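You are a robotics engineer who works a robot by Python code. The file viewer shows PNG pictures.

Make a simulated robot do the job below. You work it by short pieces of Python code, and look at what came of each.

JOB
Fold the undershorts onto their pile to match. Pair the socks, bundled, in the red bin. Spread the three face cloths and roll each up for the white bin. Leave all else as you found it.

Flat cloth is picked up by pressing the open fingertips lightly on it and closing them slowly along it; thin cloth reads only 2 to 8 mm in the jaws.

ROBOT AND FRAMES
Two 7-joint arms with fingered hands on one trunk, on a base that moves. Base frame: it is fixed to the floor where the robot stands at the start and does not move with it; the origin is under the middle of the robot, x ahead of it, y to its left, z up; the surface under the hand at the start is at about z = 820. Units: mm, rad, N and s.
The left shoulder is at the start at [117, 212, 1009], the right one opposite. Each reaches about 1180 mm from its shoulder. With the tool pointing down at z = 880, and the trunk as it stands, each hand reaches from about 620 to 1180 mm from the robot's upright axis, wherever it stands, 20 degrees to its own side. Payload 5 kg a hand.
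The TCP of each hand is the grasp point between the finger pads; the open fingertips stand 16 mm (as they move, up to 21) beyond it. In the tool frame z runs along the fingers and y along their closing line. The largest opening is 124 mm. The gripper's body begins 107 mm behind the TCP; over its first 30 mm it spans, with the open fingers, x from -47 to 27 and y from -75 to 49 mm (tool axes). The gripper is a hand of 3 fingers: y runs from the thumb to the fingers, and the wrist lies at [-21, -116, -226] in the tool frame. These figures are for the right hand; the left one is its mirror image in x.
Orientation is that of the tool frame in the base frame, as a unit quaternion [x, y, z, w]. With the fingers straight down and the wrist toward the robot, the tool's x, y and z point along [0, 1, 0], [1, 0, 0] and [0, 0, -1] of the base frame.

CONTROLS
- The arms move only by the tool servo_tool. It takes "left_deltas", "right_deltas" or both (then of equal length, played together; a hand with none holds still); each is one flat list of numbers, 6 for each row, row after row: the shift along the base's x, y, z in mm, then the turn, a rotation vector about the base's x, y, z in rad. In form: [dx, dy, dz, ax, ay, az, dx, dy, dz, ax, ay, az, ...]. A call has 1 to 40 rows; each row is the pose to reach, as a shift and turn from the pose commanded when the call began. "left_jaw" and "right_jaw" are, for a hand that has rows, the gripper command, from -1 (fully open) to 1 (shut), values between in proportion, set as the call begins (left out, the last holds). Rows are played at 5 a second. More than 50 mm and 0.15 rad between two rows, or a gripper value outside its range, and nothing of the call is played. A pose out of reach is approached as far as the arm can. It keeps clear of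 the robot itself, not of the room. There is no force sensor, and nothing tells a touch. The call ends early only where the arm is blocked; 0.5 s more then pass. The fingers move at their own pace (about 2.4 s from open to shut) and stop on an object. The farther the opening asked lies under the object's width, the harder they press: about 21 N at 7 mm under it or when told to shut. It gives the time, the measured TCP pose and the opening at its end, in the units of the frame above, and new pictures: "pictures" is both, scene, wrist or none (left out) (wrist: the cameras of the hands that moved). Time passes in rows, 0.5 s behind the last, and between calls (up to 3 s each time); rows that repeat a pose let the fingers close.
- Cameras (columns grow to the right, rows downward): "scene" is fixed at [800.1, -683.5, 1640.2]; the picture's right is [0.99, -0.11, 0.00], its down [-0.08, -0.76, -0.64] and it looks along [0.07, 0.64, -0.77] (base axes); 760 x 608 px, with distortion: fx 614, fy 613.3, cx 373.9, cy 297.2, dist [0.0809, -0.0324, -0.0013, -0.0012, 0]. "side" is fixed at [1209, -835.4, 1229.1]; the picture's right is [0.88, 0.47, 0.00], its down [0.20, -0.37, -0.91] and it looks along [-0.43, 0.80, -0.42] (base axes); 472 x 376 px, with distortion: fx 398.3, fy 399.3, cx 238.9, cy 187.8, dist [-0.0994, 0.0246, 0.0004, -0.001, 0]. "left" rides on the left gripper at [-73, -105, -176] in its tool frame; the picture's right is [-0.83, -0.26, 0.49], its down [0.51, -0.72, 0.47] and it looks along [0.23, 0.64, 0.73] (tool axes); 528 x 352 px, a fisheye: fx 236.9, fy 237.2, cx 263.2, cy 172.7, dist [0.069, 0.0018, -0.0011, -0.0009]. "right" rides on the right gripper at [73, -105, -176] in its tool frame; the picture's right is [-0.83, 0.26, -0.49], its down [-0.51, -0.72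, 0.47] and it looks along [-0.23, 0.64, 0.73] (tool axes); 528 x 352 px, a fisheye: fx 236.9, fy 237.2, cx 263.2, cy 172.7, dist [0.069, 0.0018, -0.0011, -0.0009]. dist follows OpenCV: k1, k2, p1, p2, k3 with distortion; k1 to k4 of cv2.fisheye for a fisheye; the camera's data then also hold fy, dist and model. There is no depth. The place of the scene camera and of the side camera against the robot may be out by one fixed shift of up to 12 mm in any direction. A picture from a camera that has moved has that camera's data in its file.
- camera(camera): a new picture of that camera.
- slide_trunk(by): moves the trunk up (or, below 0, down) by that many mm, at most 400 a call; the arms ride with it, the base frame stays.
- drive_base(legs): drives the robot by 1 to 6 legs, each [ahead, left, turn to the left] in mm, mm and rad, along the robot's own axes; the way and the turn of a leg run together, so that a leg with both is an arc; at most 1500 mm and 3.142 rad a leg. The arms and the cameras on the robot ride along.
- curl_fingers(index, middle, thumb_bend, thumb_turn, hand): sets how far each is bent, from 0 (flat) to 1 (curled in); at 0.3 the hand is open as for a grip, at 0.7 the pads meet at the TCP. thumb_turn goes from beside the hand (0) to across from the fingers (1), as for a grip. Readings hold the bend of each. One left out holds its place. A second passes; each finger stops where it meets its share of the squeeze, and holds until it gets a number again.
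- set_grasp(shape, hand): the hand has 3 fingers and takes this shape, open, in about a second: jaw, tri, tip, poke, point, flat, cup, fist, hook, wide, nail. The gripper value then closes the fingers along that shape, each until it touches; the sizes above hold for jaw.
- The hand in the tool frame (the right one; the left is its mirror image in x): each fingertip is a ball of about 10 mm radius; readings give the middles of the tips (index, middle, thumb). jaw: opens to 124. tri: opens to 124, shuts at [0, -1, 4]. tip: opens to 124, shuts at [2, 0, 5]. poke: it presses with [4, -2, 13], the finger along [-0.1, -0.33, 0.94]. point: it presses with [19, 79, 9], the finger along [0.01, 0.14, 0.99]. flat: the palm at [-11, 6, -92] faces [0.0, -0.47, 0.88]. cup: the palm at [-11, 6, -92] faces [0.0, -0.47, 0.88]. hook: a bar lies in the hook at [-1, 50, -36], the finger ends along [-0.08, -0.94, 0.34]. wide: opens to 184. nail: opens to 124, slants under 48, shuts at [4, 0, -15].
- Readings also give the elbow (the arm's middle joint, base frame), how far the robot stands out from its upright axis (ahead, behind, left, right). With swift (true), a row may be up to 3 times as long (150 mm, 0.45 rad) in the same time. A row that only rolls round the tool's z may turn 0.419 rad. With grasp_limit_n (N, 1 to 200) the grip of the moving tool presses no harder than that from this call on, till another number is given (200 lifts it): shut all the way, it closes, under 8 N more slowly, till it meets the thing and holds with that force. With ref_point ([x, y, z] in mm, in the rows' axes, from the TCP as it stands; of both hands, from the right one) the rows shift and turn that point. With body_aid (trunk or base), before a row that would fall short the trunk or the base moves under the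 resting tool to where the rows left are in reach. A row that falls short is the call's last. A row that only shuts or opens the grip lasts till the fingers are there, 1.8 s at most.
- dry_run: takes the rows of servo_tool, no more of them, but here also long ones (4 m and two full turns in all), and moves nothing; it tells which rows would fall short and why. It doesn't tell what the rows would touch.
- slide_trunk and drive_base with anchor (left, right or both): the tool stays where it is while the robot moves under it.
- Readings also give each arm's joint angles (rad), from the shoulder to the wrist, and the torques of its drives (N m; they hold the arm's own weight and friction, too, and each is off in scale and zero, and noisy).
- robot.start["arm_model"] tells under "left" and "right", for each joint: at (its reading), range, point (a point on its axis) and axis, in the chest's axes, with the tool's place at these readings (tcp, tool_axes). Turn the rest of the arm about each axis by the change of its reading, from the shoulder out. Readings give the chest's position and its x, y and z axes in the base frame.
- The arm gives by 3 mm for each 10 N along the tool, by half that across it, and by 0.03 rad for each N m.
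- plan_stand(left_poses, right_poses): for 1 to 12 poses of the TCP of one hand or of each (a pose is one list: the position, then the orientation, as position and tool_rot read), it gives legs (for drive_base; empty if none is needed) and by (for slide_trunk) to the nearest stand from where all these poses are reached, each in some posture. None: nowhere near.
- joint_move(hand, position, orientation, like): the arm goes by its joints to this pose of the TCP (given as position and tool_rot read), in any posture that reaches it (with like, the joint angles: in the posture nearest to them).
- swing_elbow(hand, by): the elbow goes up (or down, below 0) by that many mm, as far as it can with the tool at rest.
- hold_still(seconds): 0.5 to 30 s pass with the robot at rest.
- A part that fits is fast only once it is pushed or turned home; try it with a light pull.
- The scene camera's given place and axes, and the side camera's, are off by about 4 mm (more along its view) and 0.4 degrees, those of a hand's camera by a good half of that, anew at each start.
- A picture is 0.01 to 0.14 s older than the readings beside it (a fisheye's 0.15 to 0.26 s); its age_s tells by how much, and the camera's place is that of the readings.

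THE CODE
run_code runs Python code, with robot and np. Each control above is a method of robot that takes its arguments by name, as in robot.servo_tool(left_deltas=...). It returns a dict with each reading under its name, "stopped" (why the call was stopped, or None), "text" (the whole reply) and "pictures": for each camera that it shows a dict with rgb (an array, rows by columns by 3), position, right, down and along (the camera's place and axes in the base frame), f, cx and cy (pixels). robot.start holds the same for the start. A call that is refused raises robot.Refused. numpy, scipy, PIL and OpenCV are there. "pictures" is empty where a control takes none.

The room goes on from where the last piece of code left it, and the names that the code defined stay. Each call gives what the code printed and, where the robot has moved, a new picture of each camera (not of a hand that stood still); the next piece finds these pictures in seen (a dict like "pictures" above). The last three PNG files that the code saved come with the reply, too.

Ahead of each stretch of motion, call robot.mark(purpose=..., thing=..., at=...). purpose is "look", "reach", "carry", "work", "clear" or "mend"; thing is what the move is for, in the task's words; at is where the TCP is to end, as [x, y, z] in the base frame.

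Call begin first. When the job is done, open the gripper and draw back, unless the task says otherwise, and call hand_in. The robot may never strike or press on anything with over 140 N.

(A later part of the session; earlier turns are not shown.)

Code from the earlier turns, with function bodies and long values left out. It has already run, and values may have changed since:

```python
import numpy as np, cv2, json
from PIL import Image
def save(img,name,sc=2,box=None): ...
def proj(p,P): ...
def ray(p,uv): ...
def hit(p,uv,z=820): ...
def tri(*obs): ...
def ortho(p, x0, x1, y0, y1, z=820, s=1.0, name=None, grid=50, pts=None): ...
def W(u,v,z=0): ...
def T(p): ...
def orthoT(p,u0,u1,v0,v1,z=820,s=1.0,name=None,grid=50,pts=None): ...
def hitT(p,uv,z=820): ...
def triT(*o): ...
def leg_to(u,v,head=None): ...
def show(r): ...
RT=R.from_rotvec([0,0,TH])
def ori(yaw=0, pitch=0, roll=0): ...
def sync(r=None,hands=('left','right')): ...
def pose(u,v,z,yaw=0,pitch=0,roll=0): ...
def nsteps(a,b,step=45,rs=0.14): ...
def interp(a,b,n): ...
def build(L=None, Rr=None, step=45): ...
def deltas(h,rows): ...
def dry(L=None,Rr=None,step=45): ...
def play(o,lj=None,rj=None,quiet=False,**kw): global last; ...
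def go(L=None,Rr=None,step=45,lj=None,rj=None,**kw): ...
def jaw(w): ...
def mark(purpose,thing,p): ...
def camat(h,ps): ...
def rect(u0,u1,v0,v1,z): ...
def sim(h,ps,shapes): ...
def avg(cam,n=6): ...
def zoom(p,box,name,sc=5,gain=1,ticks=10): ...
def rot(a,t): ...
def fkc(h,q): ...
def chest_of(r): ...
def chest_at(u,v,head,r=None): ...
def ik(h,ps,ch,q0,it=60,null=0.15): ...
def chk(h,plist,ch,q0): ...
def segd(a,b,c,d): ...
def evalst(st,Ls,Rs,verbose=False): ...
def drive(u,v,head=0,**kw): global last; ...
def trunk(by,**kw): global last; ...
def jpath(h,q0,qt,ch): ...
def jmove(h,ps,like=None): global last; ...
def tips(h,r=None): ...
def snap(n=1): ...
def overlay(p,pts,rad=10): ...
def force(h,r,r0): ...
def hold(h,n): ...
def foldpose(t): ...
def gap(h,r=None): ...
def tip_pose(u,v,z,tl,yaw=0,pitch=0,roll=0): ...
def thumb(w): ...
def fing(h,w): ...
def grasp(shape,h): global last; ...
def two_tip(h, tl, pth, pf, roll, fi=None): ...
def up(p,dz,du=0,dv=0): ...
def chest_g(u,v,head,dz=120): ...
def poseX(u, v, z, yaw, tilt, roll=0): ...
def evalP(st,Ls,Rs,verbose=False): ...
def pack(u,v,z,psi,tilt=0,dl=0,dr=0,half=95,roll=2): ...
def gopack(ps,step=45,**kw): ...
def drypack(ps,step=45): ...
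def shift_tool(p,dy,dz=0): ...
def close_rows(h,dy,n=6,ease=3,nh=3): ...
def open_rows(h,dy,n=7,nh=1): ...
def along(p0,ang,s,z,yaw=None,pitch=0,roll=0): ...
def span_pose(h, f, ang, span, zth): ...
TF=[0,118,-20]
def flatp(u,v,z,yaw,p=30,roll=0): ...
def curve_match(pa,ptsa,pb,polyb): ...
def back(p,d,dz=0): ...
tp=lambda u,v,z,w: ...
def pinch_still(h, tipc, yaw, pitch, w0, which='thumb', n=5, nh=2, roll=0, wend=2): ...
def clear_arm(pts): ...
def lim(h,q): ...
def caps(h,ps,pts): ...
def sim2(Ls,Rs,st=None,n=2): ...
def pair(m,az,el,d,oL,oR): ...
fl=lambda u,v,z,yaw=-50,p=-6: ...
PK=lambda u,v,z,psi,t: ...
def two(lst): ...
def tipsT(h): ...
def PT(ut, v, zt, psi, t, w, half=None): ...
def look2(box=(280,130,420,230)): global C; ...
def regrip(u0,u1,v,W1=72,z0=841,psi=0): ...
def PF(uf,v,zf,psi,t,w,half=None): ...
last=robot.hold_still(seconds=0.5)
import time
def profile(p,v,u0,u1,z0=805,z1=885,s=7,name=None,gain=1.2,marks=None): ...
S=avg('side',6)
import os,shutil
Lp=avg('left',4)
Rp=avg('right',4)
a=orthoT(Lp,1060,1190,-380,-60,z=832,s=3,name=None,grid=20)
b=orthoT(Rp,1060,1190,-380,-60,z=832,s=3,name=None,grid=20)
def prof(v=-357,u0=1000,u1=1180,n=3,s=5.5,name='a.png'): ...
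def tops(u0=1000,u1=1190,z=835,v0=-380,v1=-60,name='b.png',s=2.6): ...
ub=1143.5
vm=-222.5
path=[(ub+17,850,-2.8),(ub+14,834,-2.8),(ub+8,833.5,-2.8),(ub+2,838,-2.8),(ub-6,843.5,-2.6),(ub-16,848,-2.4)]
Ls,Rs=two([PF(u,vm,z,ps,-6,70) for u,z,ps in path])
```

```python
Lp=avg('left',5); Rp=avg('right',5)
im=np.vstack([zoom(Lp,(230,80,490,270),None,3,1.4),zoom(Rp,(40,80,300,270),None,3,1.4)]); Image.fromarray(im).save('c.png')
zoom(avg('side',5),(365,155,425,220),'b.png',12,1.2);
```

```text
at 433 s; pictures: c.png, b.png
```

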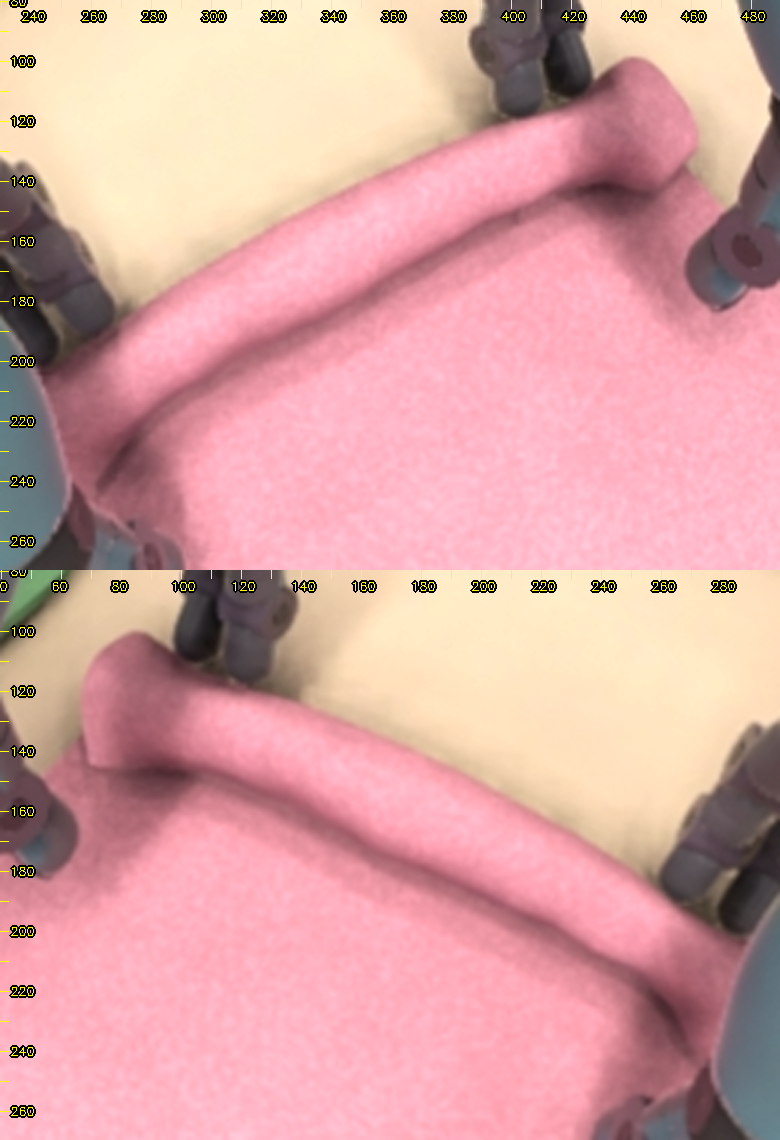

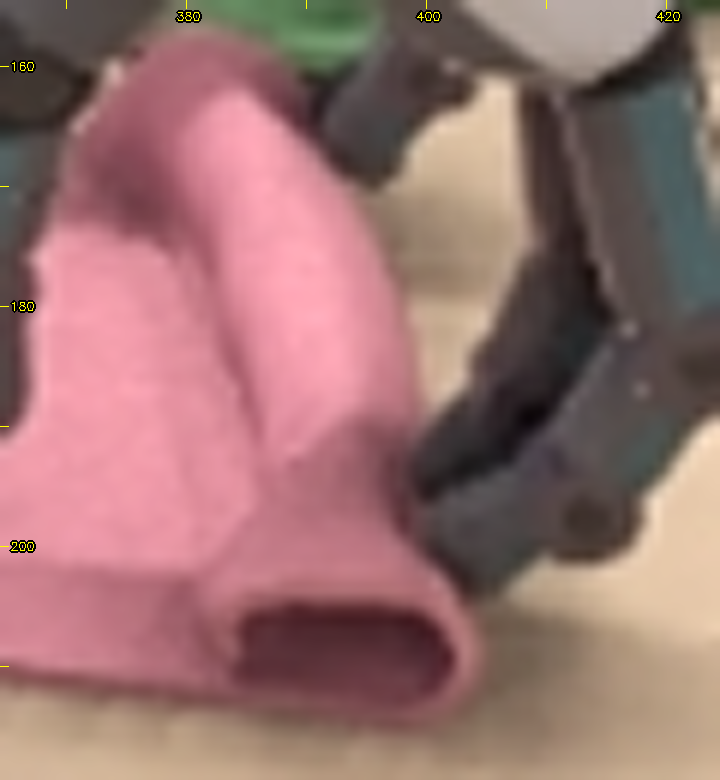

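```python
u0=ub-16
path=[(u0-12,852.5,-2.2),(u0-24,855.5,-2.0),(u0-36,857,-1.8),(u0-50,857.5,-1.6)]
Ls,Rs=two([PF(u,vm,z,ps,-6,70) for u,z,ps in path])
mark('work','pink face cloth',Rs[-1])
play({'left':Ls,'right':Rs})
print(tipsT('left'),tipsT('right'))
prof(u0=980,u1=1160); tops(1000,1150)
```

```text
t 434.1 stop None base [  78. -216.] -0.002
  left [1034.4 -128.8  866.7] w 70.7 j [2.077, 0.49, -1.768, 1.227, 1.283, -0.906, 0.899] elb [ 596.  185. 1184.]
  right [1028.8 -314.6  866.6] w 68.8 j [2.18, 0.478, -1.951, 1.258, 1.356, -0.829, 1.014] elb [ 597. -621. 1225.]
  err {'left': 1.1, 'right': 1.7}
[[1079. -138.  859.]
 [1079. -114.  856.]
 [ 989. -128.  867.]] [[1074. -307.  858.]
 [1072. -331.  855.]
 [ 982. -313.  867.]]
at 434 s; pictures: scene, right, left, side, a.png, b.png
```

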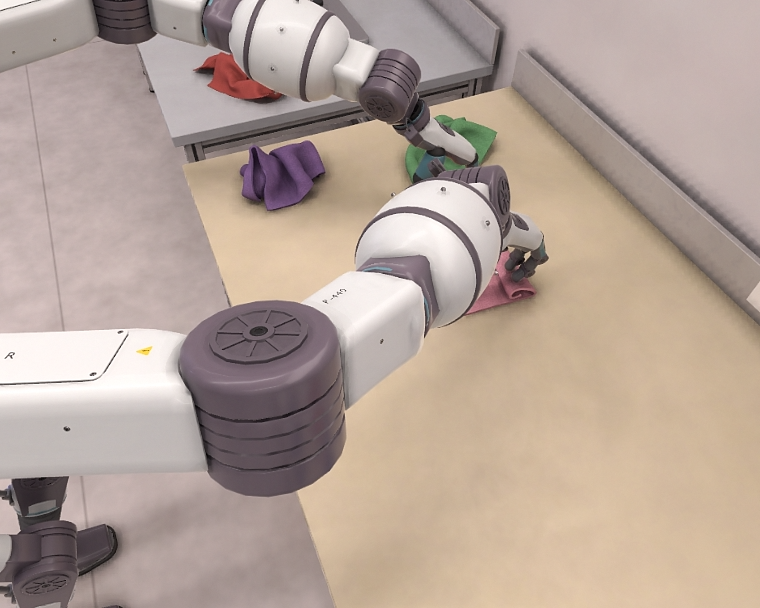

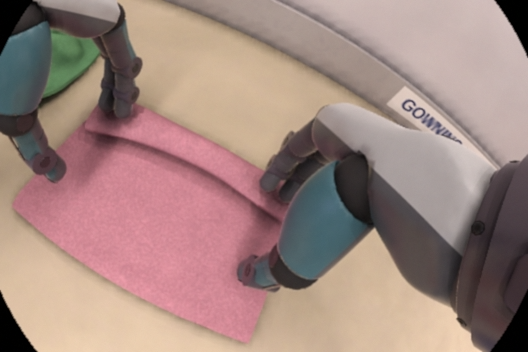

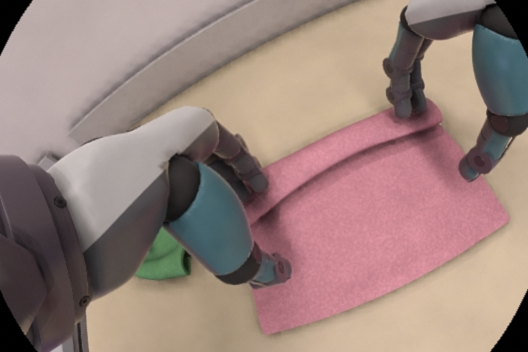

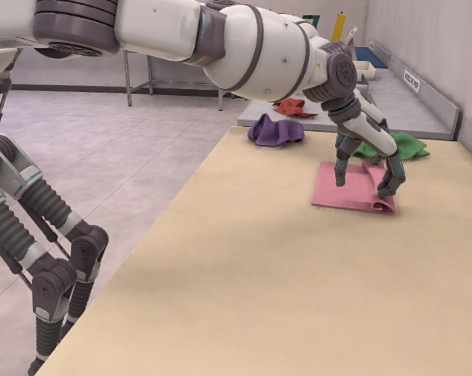

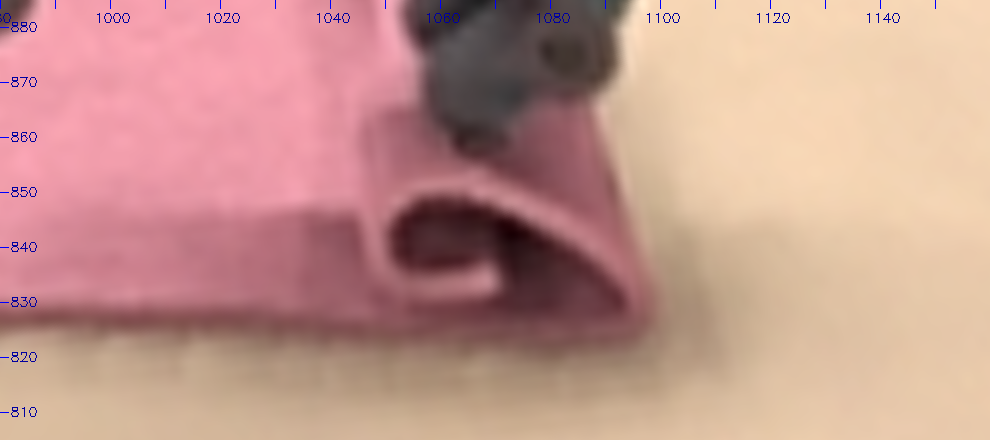

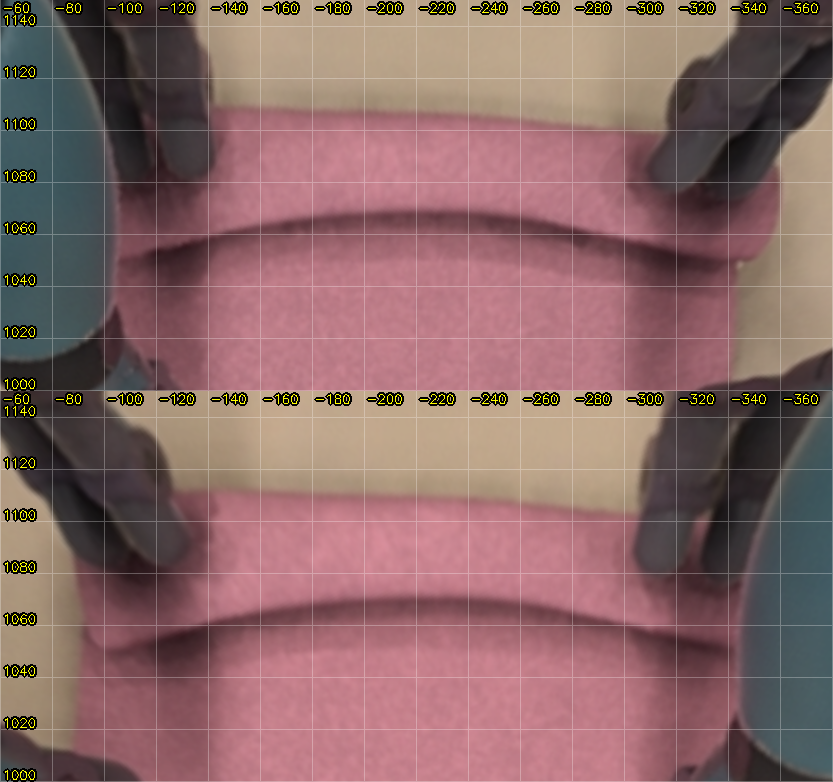

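```python
u0=ub-66
path=[(u0-14,857,-1.4),(u0-27,855.5,-1.2),(u0-38,853,-1.0)]
Ls,Rs=two([PF(u,vm,z,ps,-6,70) for u,z,ps in path])
mark('work','pink face cloth',Rs[-1])
play({'left':Ls,'right':Rs})
print(tipsT('left'),tipsT('right'))
prof(u0=960,u1=1140); tops(980,1130)
```

```text
t 435.3 stop None base [  78. -216.] -0.002
  left [ 995.4 -127.8  863.2] w 70.7 j [2.091, 0.55, -1.791, 1.375, 1.222, -0.925, 1.026] elb [ 587.  212. 1191.]
  right [ 991.8 -314.5  863.6] w 68.8 j [2.192, 0.536, -1.962, 1.396, 1.278, -0.84, 1.108] elb [ 585. -643. 1228.]
  err {'left': 1.8, 'right': 1.6}
[[1040. -137.  855.]
 [1040. -113.  852.]
 [ 950. -127.  864.]] [[1037. -307.  855.]
 [1036. -331.  852.]
 [ 945. -314.  864.]]
at 435 s; pictures: scene, right, left, side, a.png, b.png
```

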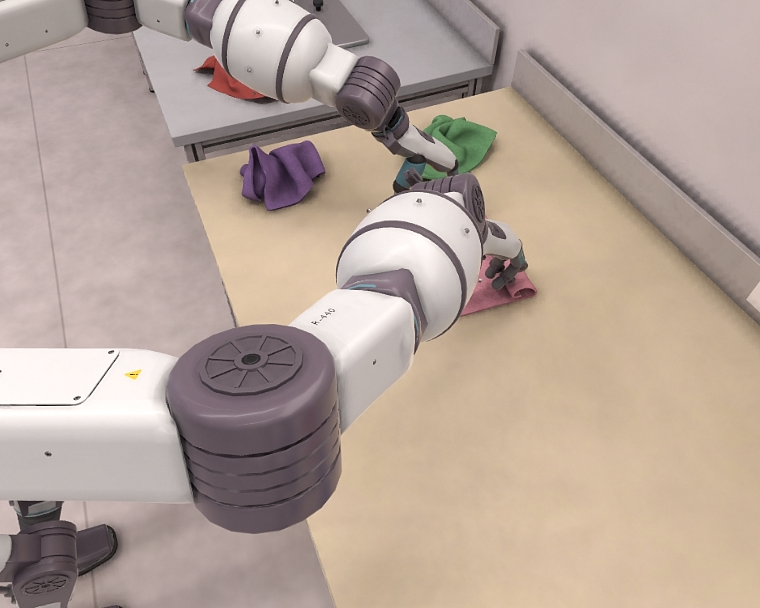

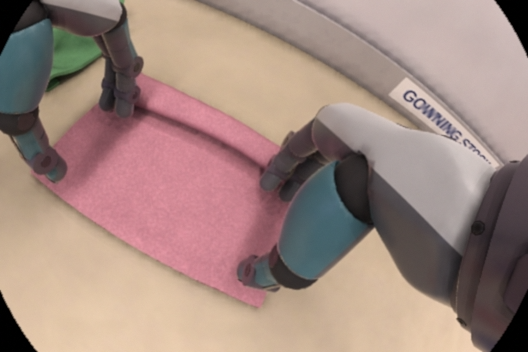

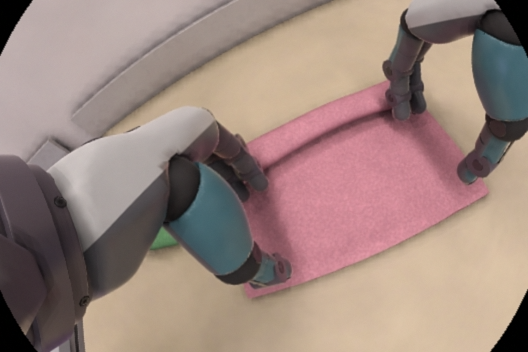

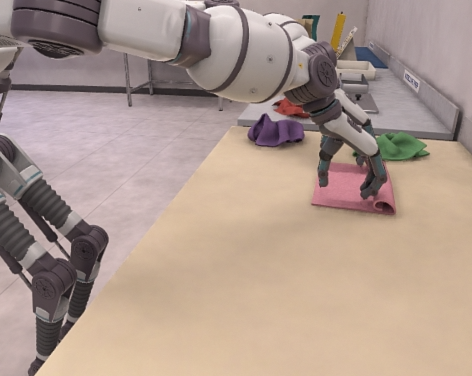

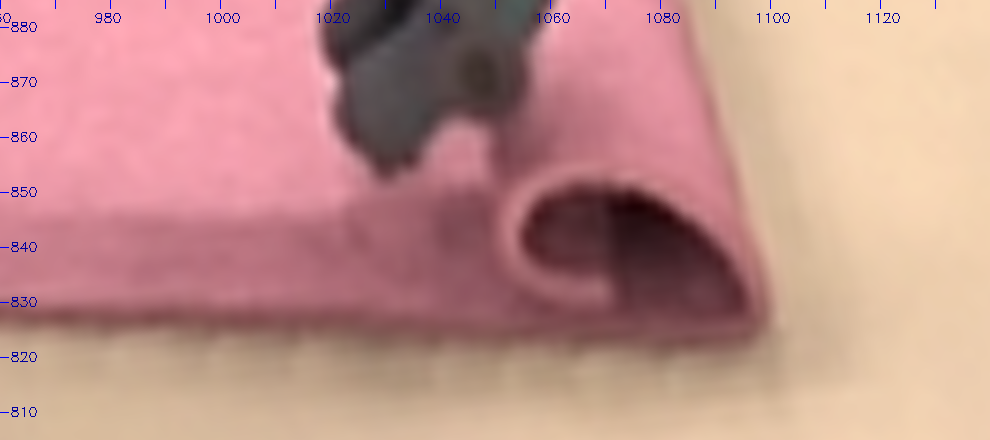

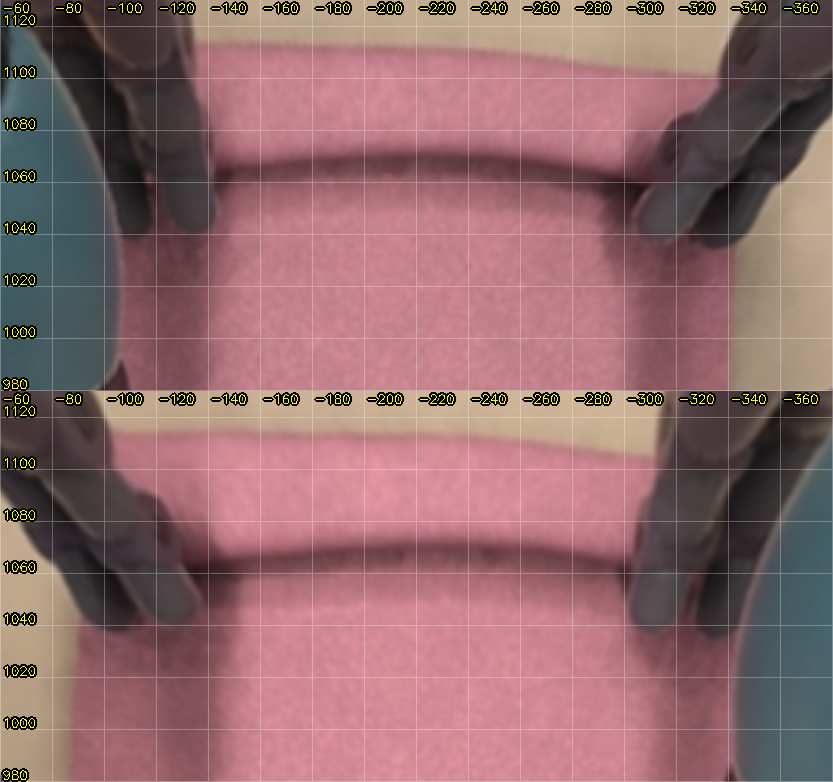

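```python
HF=80; vm=-221
ub=1107.5
path=[(1045,872,-1.5),(1078,878,-2.5),(ub+8,868,-3.5),(ub+16,848,-3.9),(ub+14,834,-3.9),(ub+7,834,-3.9),(ub,838,-3.7),(ub-10,843.5,-3.4),(ub-22,847.5,-3.0),(ub-36,849.5,-2.6),(ub-50,850,-2.2)]
Ls,Rs=two([PF(u,vm,z,ps,-6,70) for u,z,ps in path])
mark('work','pink face cloth',Rs[-1])
play({'left':Ls,'right':Rs})
print(tipsT('left'),tipsT('right'))
prof(u0=960,u1=1140); tops(980,1130)
```

```text
t 437.9 stop None base [  78. -216.] -0.002
  left [1016.2 -138.1  859.3] w 70.7 j [2.08, 0.506, -1.784, 1.295, 1.251, -0.904, 0.962] elb [ 591.  196. 1188.]
  right [1008.9 -300.5  860. ] w 68.8 j [2.192, 0.483, -1.974, 1.33, 1.304, -0.838, 1.117] elb [ 594. -625. 1229.]
  err {'left': 0.8, 'right': 1.1}
[[1061. -148.  851.]
 [1061. -124.  848.]
 [ 971. -137.  860.]] [[1054. -294.  852.]
 [1052. -318.  848.]
 [ 963. -299.  861.]]
at 438 s; pictures: scene, right, left, side, a.png, b.png
```

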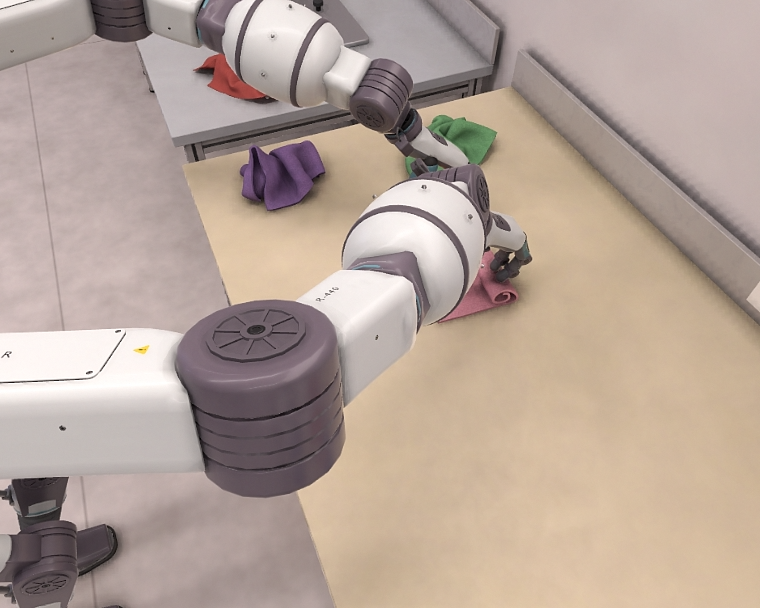

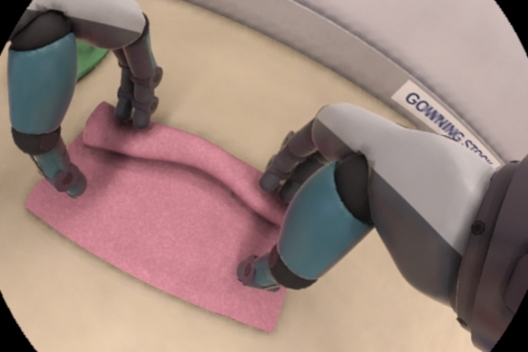

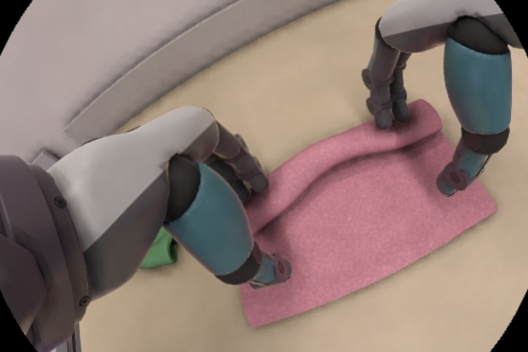

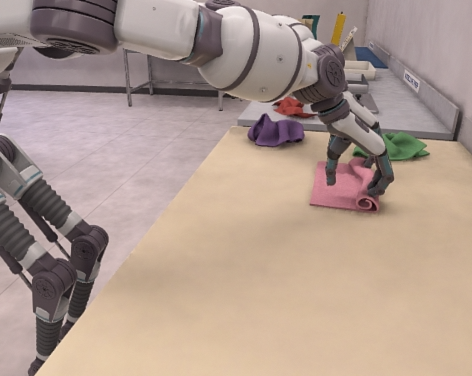

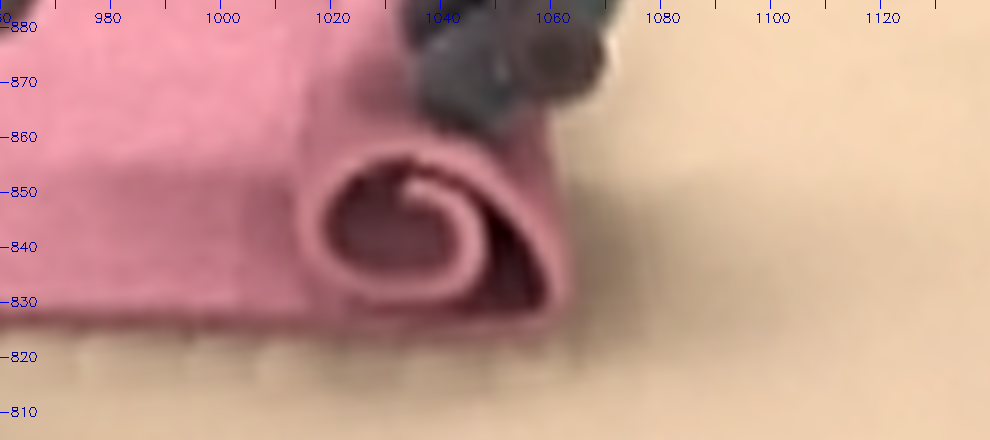

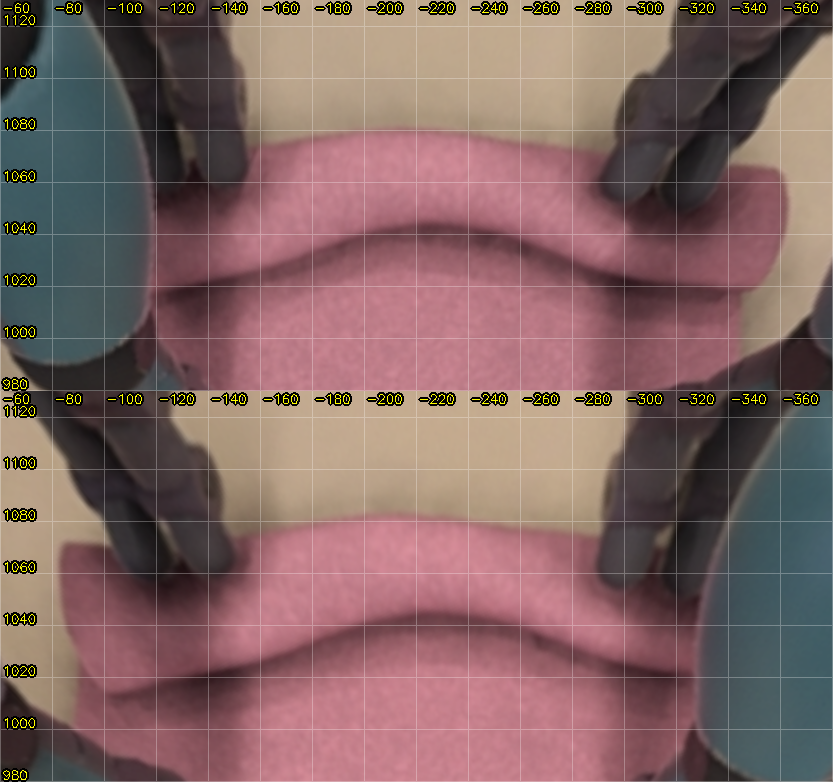

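```python
path=[(ub-66,851.5,-1.9),(ub-82,852.5,-1.6),(ub-98,853,-1.3),(ub-112,853,-1.0)]
Ls,Rs=two([PF(u,vm,z,ps,-6,70) for u,z,ps in path])
mark('work','pink face cloth',Rs[-1])
play({'left':Ls,'right':Rs})
print(tipsT('left'),tipsT('right'))
prof(u0=900,u1=1080); tops(900,1080,s=2.4)
```

```text
t 439.4 stop None base [  78. -216.] -0.002
  left [ 952.1 -138.9  862. ] w 70.7 j [2.108, 0.597, -1.808, 1.525, 1.152, -0.956, 1.143] elb [ 573.  234. 1195.]
  right [ 948.7 -302.6  862.5] w 68.8 j [2.232, 0.571, -1.998, 1.543, 1.213, -0.857, 1.243] elb [ 577. -662. 1242.]
  err {'left': 1.0, 'right': 1.9}
[[ 997. -148.  854.]
 [ 996. -124.  851.]
 [ 906. -139.  863.]] [[ 994. -295.  854.]
 [ 993. -319.  851.]
 [ 902. -302.  863.]]
at 439 s; pictures: scene, right, left, side, a.png, b.png
```

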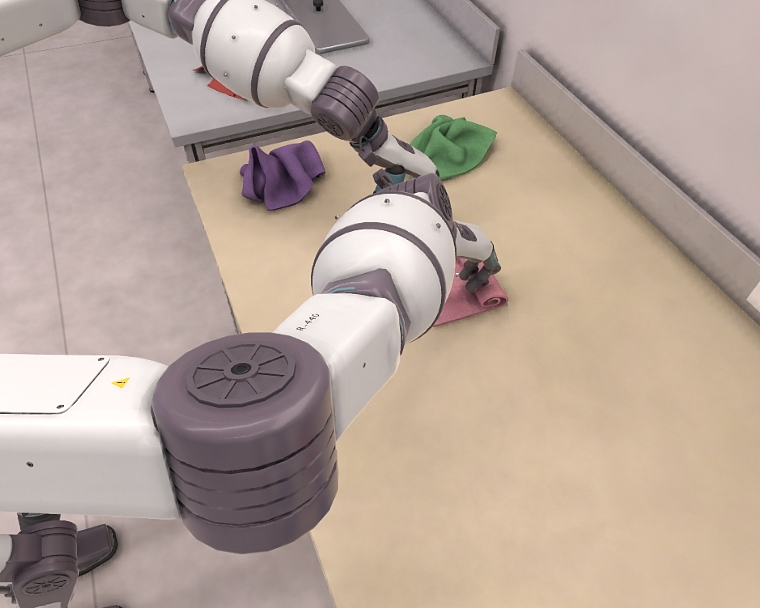

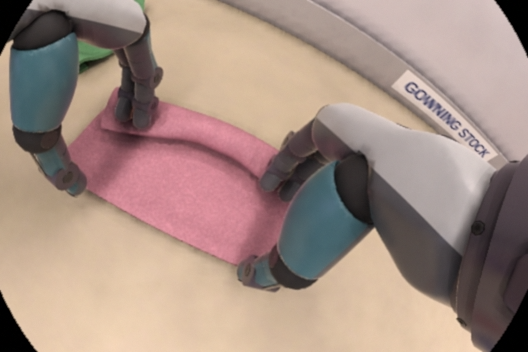

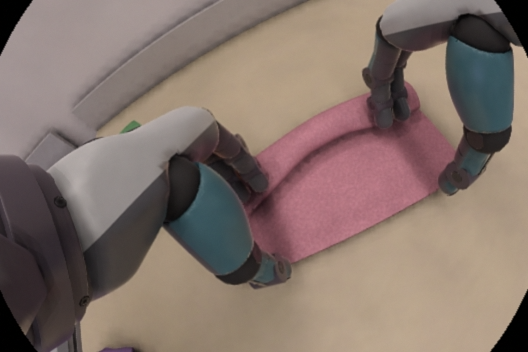

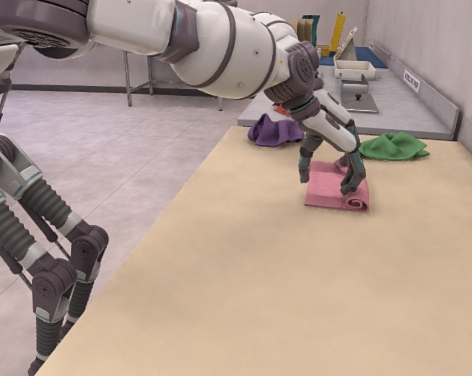

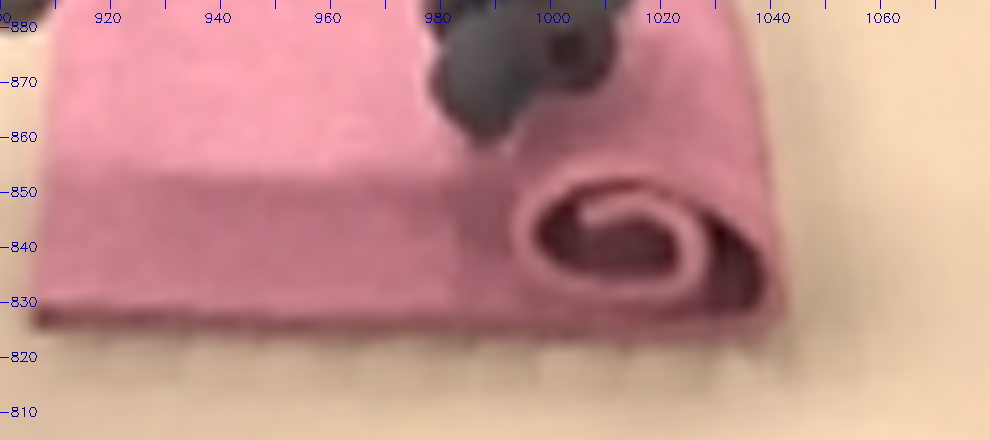

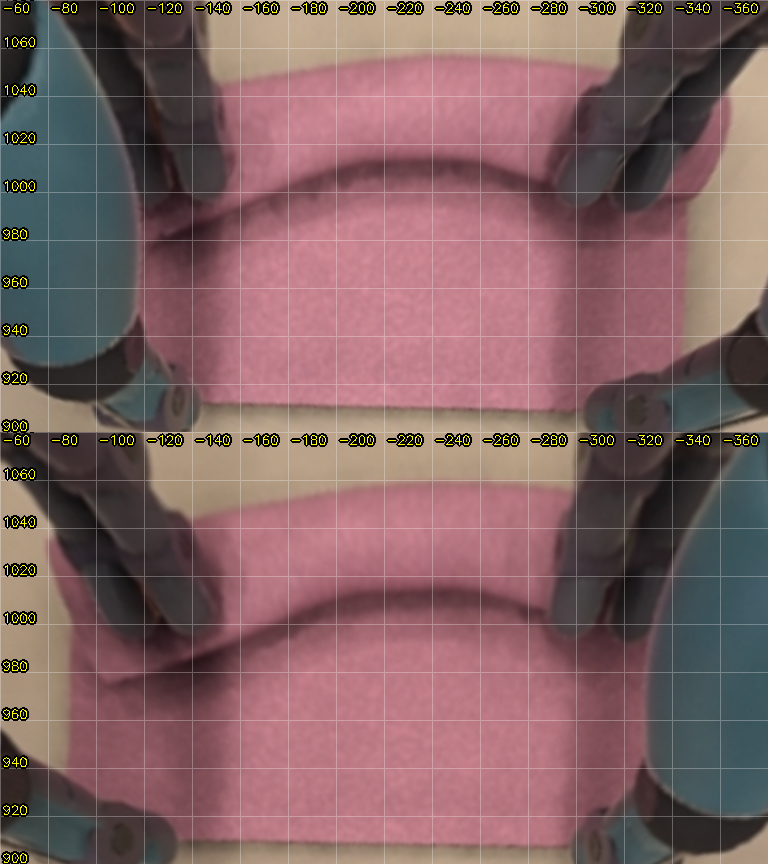

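```python
def PF2(uf,v,zf,psi,t,w,half=52,yw=12,roll=7):
    a,b=pack(uf,v,zf,psi,t,dl=-yw,dr=yw,half=half,roll=roll)
    return (a[0]-a[1].apply([0,w/2+10.5,5]),a[1]),(b[0]-b[1].apply([0,w/2+10.5,5]),b[1])
def camsep(pr):
    return (T(pr[0][0]+pr[0][1].apply([-73,-105,-176]))-T(pr[1][0]+pr[1][1].apply([73,-105,-176]))).round(0)
print(camsep(PF(1000,vm,850,0,-6,70)),camsep(PF2(1000,vm,850,0,-6,70)))
ub=1054; vm=-224
prs=[PF2(998,vm,872,-1,-6,70,half=75,yw=3),PF2(1028,vm,882,0,-6,70,half=63,yw=8),PF2(ub+10,vm,872,0.5,-6,70)]
path=[(ub+17,850,1),(ub+15,835,1),(ub+7,835,1),(ub,839,1),(ub-10,844.5,1),(ub-22,848.5,0.8),(ub-36,851,0.5),(ub-50,852,0.3),(ub-65,852.5,0),(ub-80,852.5,0),(ub-92,852.5,0)]
prs+=[PF2(u,vm,z,ps,-6,70) for u,z,ps in path]
Ls,Rs=two(prs)
mark('work','pink face cloth',Rs[-1])
play({'left':Ls,'right':Rs})
print(tipsT('left'),tipsT('right'))
prof(u0=880,u1=1060); tops(880,1060,s=2.4)
```

```text
[ 0. 59.  0.] [-0. 68. -0.]
t 442.7 stop None base [  78. -216.] -0.002
  left [ 916.9 -161.7  861.9] w 70.8 j [2.101, 0.627, -1.81, 1.6, 1.203, -0.878, 0.991] elb [ 567.  246. 1194.]
  right [ 916.8 -288.2  862.7] w 70.0 j [2.22, 0.614, -1.986, 1.604, 1.276, -0.761, 1.014] elb [ 565. -679. 1239.]
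  err {'left': 1.5, 'right': 2.7}
[[ 959. -179.  854.]
 [ 963. -155.  851.]
 [ 872. -153.  863.]] [[ 959. -270.  855.]
 [ 963. -293.  852.]
 [ 871. -298.  863.]]
at 443 s; pictures: scene, right, left, side, a.png, b.png
```

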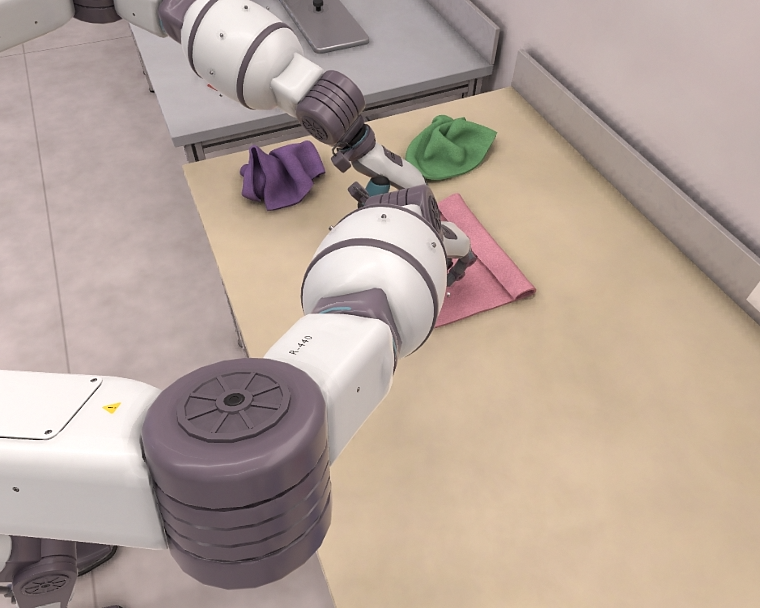

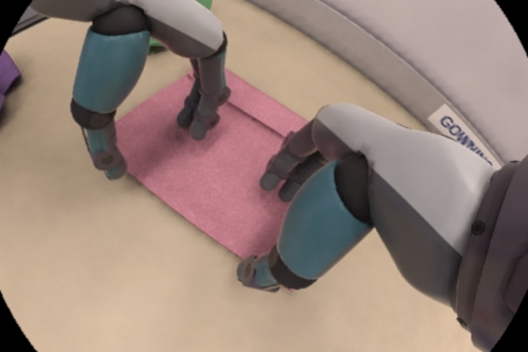

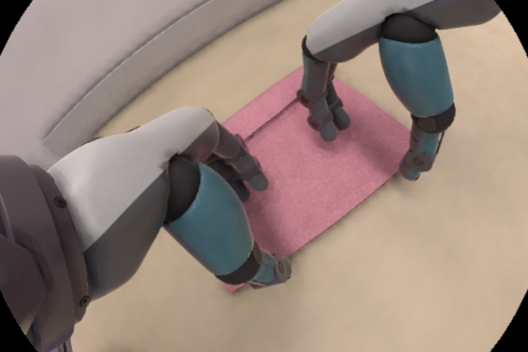

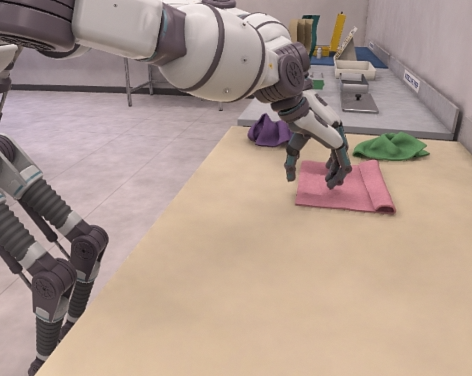

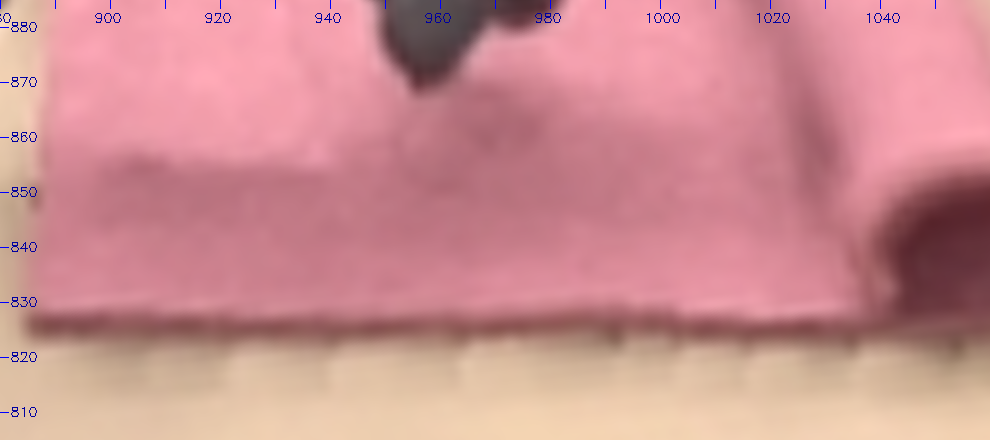

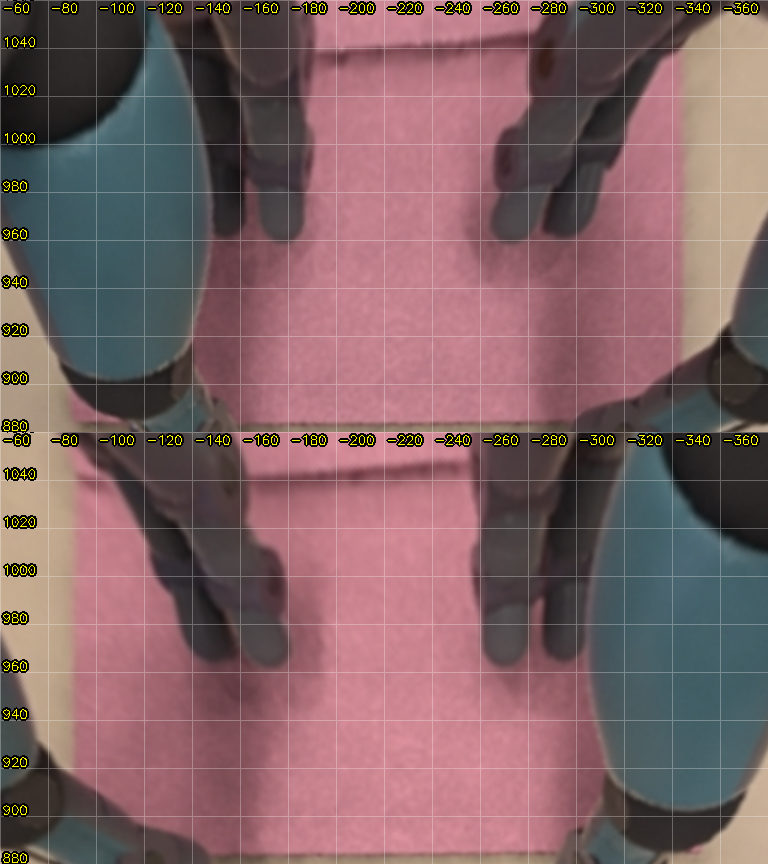

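```python
prof(u0=960,u1=1140); 
Sc=avg('scene',3)
zoom(Sc,(400,170,560,330),'b.png',6,1.2)
orthoT(Sc,860,1160,-380,-60,z=828,s=2.6,name='c.png',grid=20);
print(TF, last['left_fingertips'])
```

```text
[0, 118, -20] [[-7.7, 45.4, 4.4], [16.4, 44.8, 4.5], [0.1, -45.5, 3.9]]
at 443 s; pictures: a.png, b.png, c.png
```

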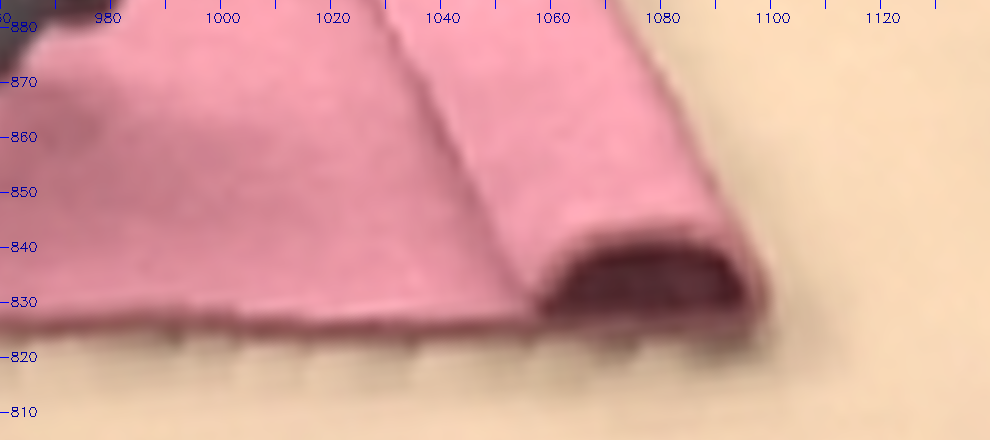

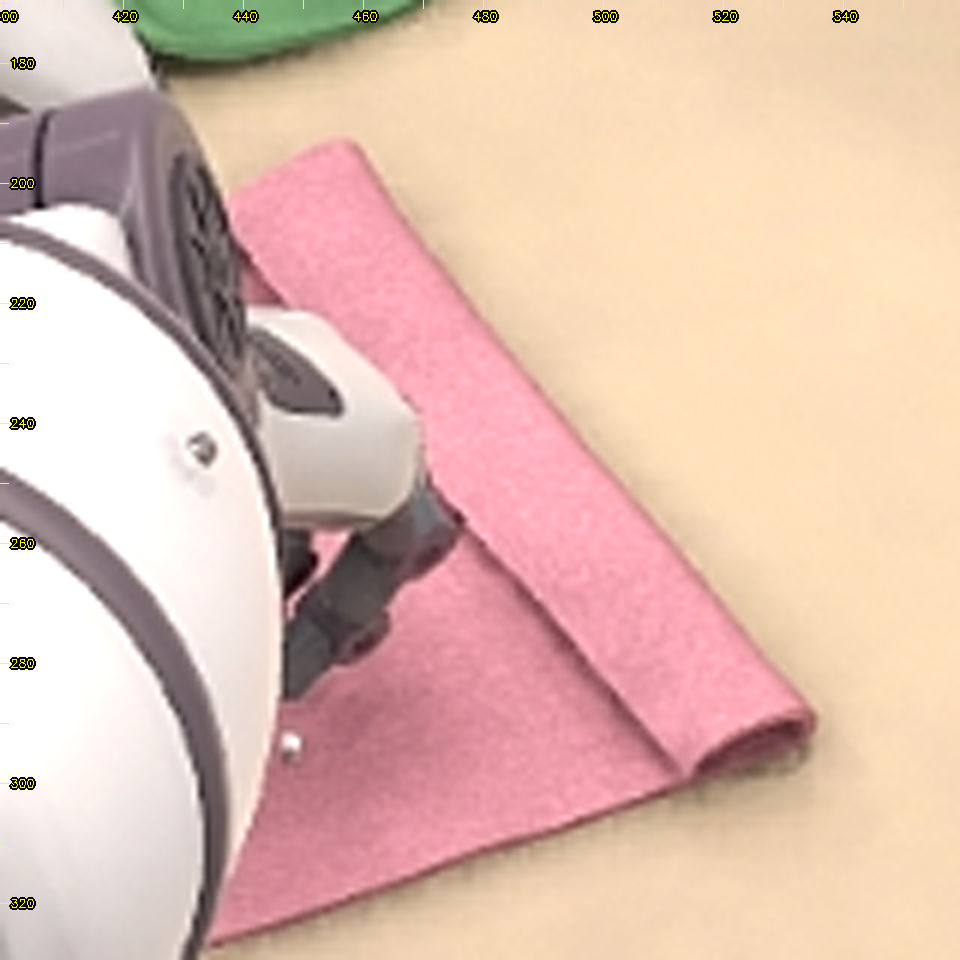

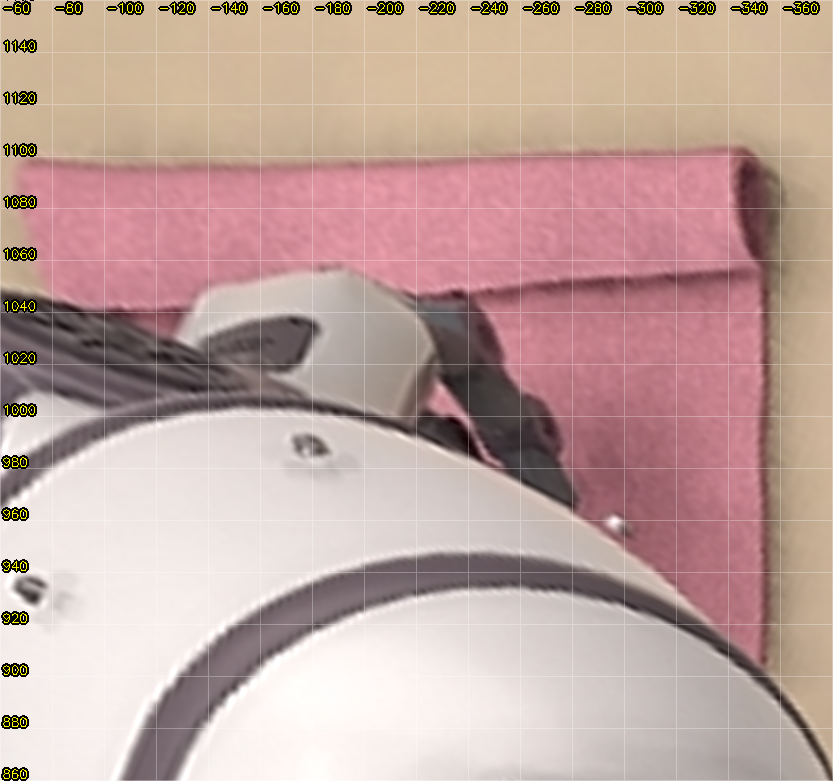

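```python
class Sim2D:
    def __init__(s,X,Lg=13.,mu_c=0.6,mu_t=0.35,mu_f=1.0,th=3.2,L=270.,drag=3.,wall=None):
        s.X=np.array(X,float); s.N=len(X); s.h=L/(s.N-1); s.V=np.zeros_like(s.X)
        s.m=np.full(s.N,s.h); s.m[[0,-1]]*=0.5; s.mi=np.full(s.N,s.h)
        s.B=9810*Lg**3; s.mu_c,s.mu_t,s.mu_f,s.th,s.drag=mu_c,mu_t,mu_f,th,drag
        s.ks=1.0e6*s.h; s.kc=2e5*s.h; s.dt=5e-4; s.S=np.zeros((s.N,s.N-1)); s.St=np.zeros(s.N); s.Sw=np.zeros(s.N); s.Sf={}; s.wall=wall
        i=np.arange(s.N)[:,None]; j=np.arange(s.N-1)[None,:]; s.ok=(j<i-2)|(j>i+1); s.t=0
    def step(s,tools=(),tv=()):
        X,Vv,dt=s.X,s.V,s.dt; F=np.zeros_like(X); F[:,1]-=9810*s.m
        e=X[1:]-X[:-1]; l=np.hypot(e[:,0],e[:,1]); t=e/l[:,None]; dv=Vv[1:]-Vv[:-1]
        f=(s.ks*(l-s.h)+150*s.h*(dv*t).sum(1))[:,None]*t; F[:-1]+=f; F[1:]-=f
        n=np.stack([-t[:,1],t[:,0]],1); om=(dv*n).sum(1)/l
        a=np.arctan2(t[:-1,0]*t[1:,1]-t[:-1,1]*t[1:,0],(t[:-1]*t[1:]).sum(1)); M=s.B/s.h*(a+0.01*(om[1:]-om[:-1]))
        q=np.zeros(s.N-1); q[:-1]+=M; q[1:]-=M; f=(q/l)[:,None]*n; F[1:]+=f; F[:-1]-=f
        cd=120*s.h
        # table
        pen=s.th/2-X[:,1]; c=pen>0; Nn=np.where(c,np.maximum(s.kc*pen-cd*Vv[:,1],0),0)
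        s.St=np.clip(s.St+Vv[:,0]*dt,-s.mu_t*Nn/s.kc,s.mu_t*Nn/s.kc); F[:,1]+=Nn; F[:,0]-=np.clip(s.kc*s.St+cd*Vv[:,0],-s.mu_t*Nn,s.mu_t*Nn)
        if s.wall is not None:
            pen=X[:,0]-(s.wall-s.th/2); Nn=np.where(pen>0,np.maximum(s.kc*pen+cd*Vv[:,0],0),0)
            s.Sw=np.clip(s.Sw+Vv[:,1]*dt,-s.mu_t*Nn/s.kc,s.mu_t*Nn/s.kc); F[:,0]-=Nn; F[:,1]-=s.kc*s.Sw
        # self
        d0=X[:,None,0]-X[None,:-1,0]; d1=X[:,None,1]-X[None,:-1,1]
        p=np.clip((d0*t[:,0]+d1*t[:,1])/l,0,1); r0=d0-p*e[:,0]; r1=d1-p*e[:,1]; D=np.hypot(r0,r1)
        I,J=np.nonzero((D<s.th)&s.ok); Sn=np.zeros_like(s.S)
        if len(I):
            pp=p[I,J][:,None]; nn=np.stack([r0[I,J],r1[I,J]],1)/D[I,J][:,None]; tt=np.stack([-nn[:,1],nn[:,0]],1)
            vr=Vv[I]-(1-pp)*Vv[J]-pp*Vv[J+1]; Nn=np.maximum(s.kc*(s.th-D[I,J])-cd*(vr*nn).sum(1),0); vt=(vr*tt).sum(1)
            lim_=s.mu_c*Nn; sn=np.clip(s.S[I,J]+vt*dt,-lim_/s.kc,lim_/s.kc); Sn[I,J]=sn
            f=Nn[:,None]*nn-np.clip(s.kc*sn+cd*vt,-lim_,lim_)[:,None]*tt
            np.add.at(F,I,f); np.add.at(F,J,-(1-pp)*f); np.add.at(F,J+1,-pp*f)
        s.S=Sn
        for k,((A,Bp,r),v) in enumerate(zip(tools,tv)):
            Q=np.vstack([X,(X[1:]+X[:-1])/2]); VQ=np.vstack([Vv,(Vv[1:]+Vv[:-1])/2])
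            ab=Bp-A; pp=np.clip((Q-A)@ab/(ab@ab+1e-9),0,1); rr=Q-A-pp[:,None]*ab; D=np.hypot(rr[:,0],rr[:,1]); nn=rr/D[:,None]; tt=np.stack([-nn[:,1],nn[:,0]],1)
            vr=VQ-v; pen=r+s.th/2-D; Nn=np.where(pen>0,np.maximum(s.kc*pen-cd*(vr*nn).sum(1),0),0); vt=(vr*tt).sum(1); lim_=s.mu_f*Nn
            sn=np.clip(s.Sf.get(k,0)+vt*dt,-lim_/s.kc,lim_/s.kc); s.Sf[k]=sn
            f=Nn[:,None]*nn-np.clip(s.kc*sn+cd*vt,-lim_,lim_)[:,None]*tt
            F+=f[:s.N]; F[1:]+=f[s.N:]/2; F[:-1]+=f[s.N:]/2
        s.V=(Vv+F/s.mi[:,None]*dt)*(1-s.drag*dt); s.X=X+s.V*dt; s.t+=dt
    def run(s,Tt,fn=None):
        n=int(Tt/s.dt); prev=fn(0) if fn else ()
        for i in range(n):
            cur=fn((i+1)/n) if fn else (); s.step(cur,[(c[0]-p[0])/s.dt for c,p in zip(cur,prev)]); prev=cur
        s.tools=prev; return s
    def turn(s):
        e=np.diff(s.X,axis=0); a=np.unwrap(np.arctan2(e[:,1],e[:,0])); return round(abs(a[-1]-a[0])/2/np.pi,2)
def spiral(P,rem,N=28,L=270.,th=3.4):
    # inner perimeter P, rem = flat tail length left (negative: rolled past)
    ss=np.linspace(0,L,2000); wl=L-max(rem,0); r0=P/2/np.pi-th/2; b=th/2/np.pi
    ph=(-r0+np.sqrt(r0**2+2*b*np.minimum(ss,wl)))/b; r=r0+b*ph; rot=-min(rem,0)/r[-1]
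    an=-np.pi/2+(ph[-1]-ph)+rot
    Xs=np.stack([r*np.cos(an)-np.maximum(ss-wl,0),r*np.sin(an)],1); Xs[:,1]+=th/2-Xs[:,1].min()
    return Xs[np.linspace(0,1999,N).round().astype(int)]
def drawS(items,name,x0=-190,x1=150,s=1.5,cols=2,H=75):
    ims=[]
    for lab,X,tools in items:
        im=np.full((int(H*s),int((x1-x0)*s),3),255,np.uint8); f=lambda p:(int((p[0]-x0)*s),int((H-5-p[1])*s))
        cv2.line(im,f((x0,0)),f((x1,0)),(150,150,150),1); cv2.line(im,f((0,-5)),f((0,0)),(0,0,0),1)
        for A,Bp,r in tools: cv2.line(im,f(A),f(Bp),(120,160,220),int(2*r*s))
        cv2.polylines(im,[np.array([f(p) for p in X])],False,(220,60,100),max(1,int(2*s)),cv2.LINE_AA); cv2.putText(im,lab,(3,12),0,0.42,(0,0,0),1); ims.append(im)
    while len(ims)%cols: ims.append(ims[0]*0+255)
    Image.fromarray(np.vstack([np.hstack(ims[i:i+cols]) for i in range(0,len(ims),cols)])).save(name)
t0=time.time(); it=[]
for rem in (165,150,110,70,50,30,10,-10,-30,-50):
    sm=Sim2D(spiral(100,rem),drag=6).run(2.0); it.append((f'rem {rem} turn {sm.turn()} v {np.abs(sm.V).max():.0f}',sm.X,()))
drawS(it,'a.png'); print(time.time()-t0)
```

```text
25.00046396255493
at 443 s; pictures: a.png
```

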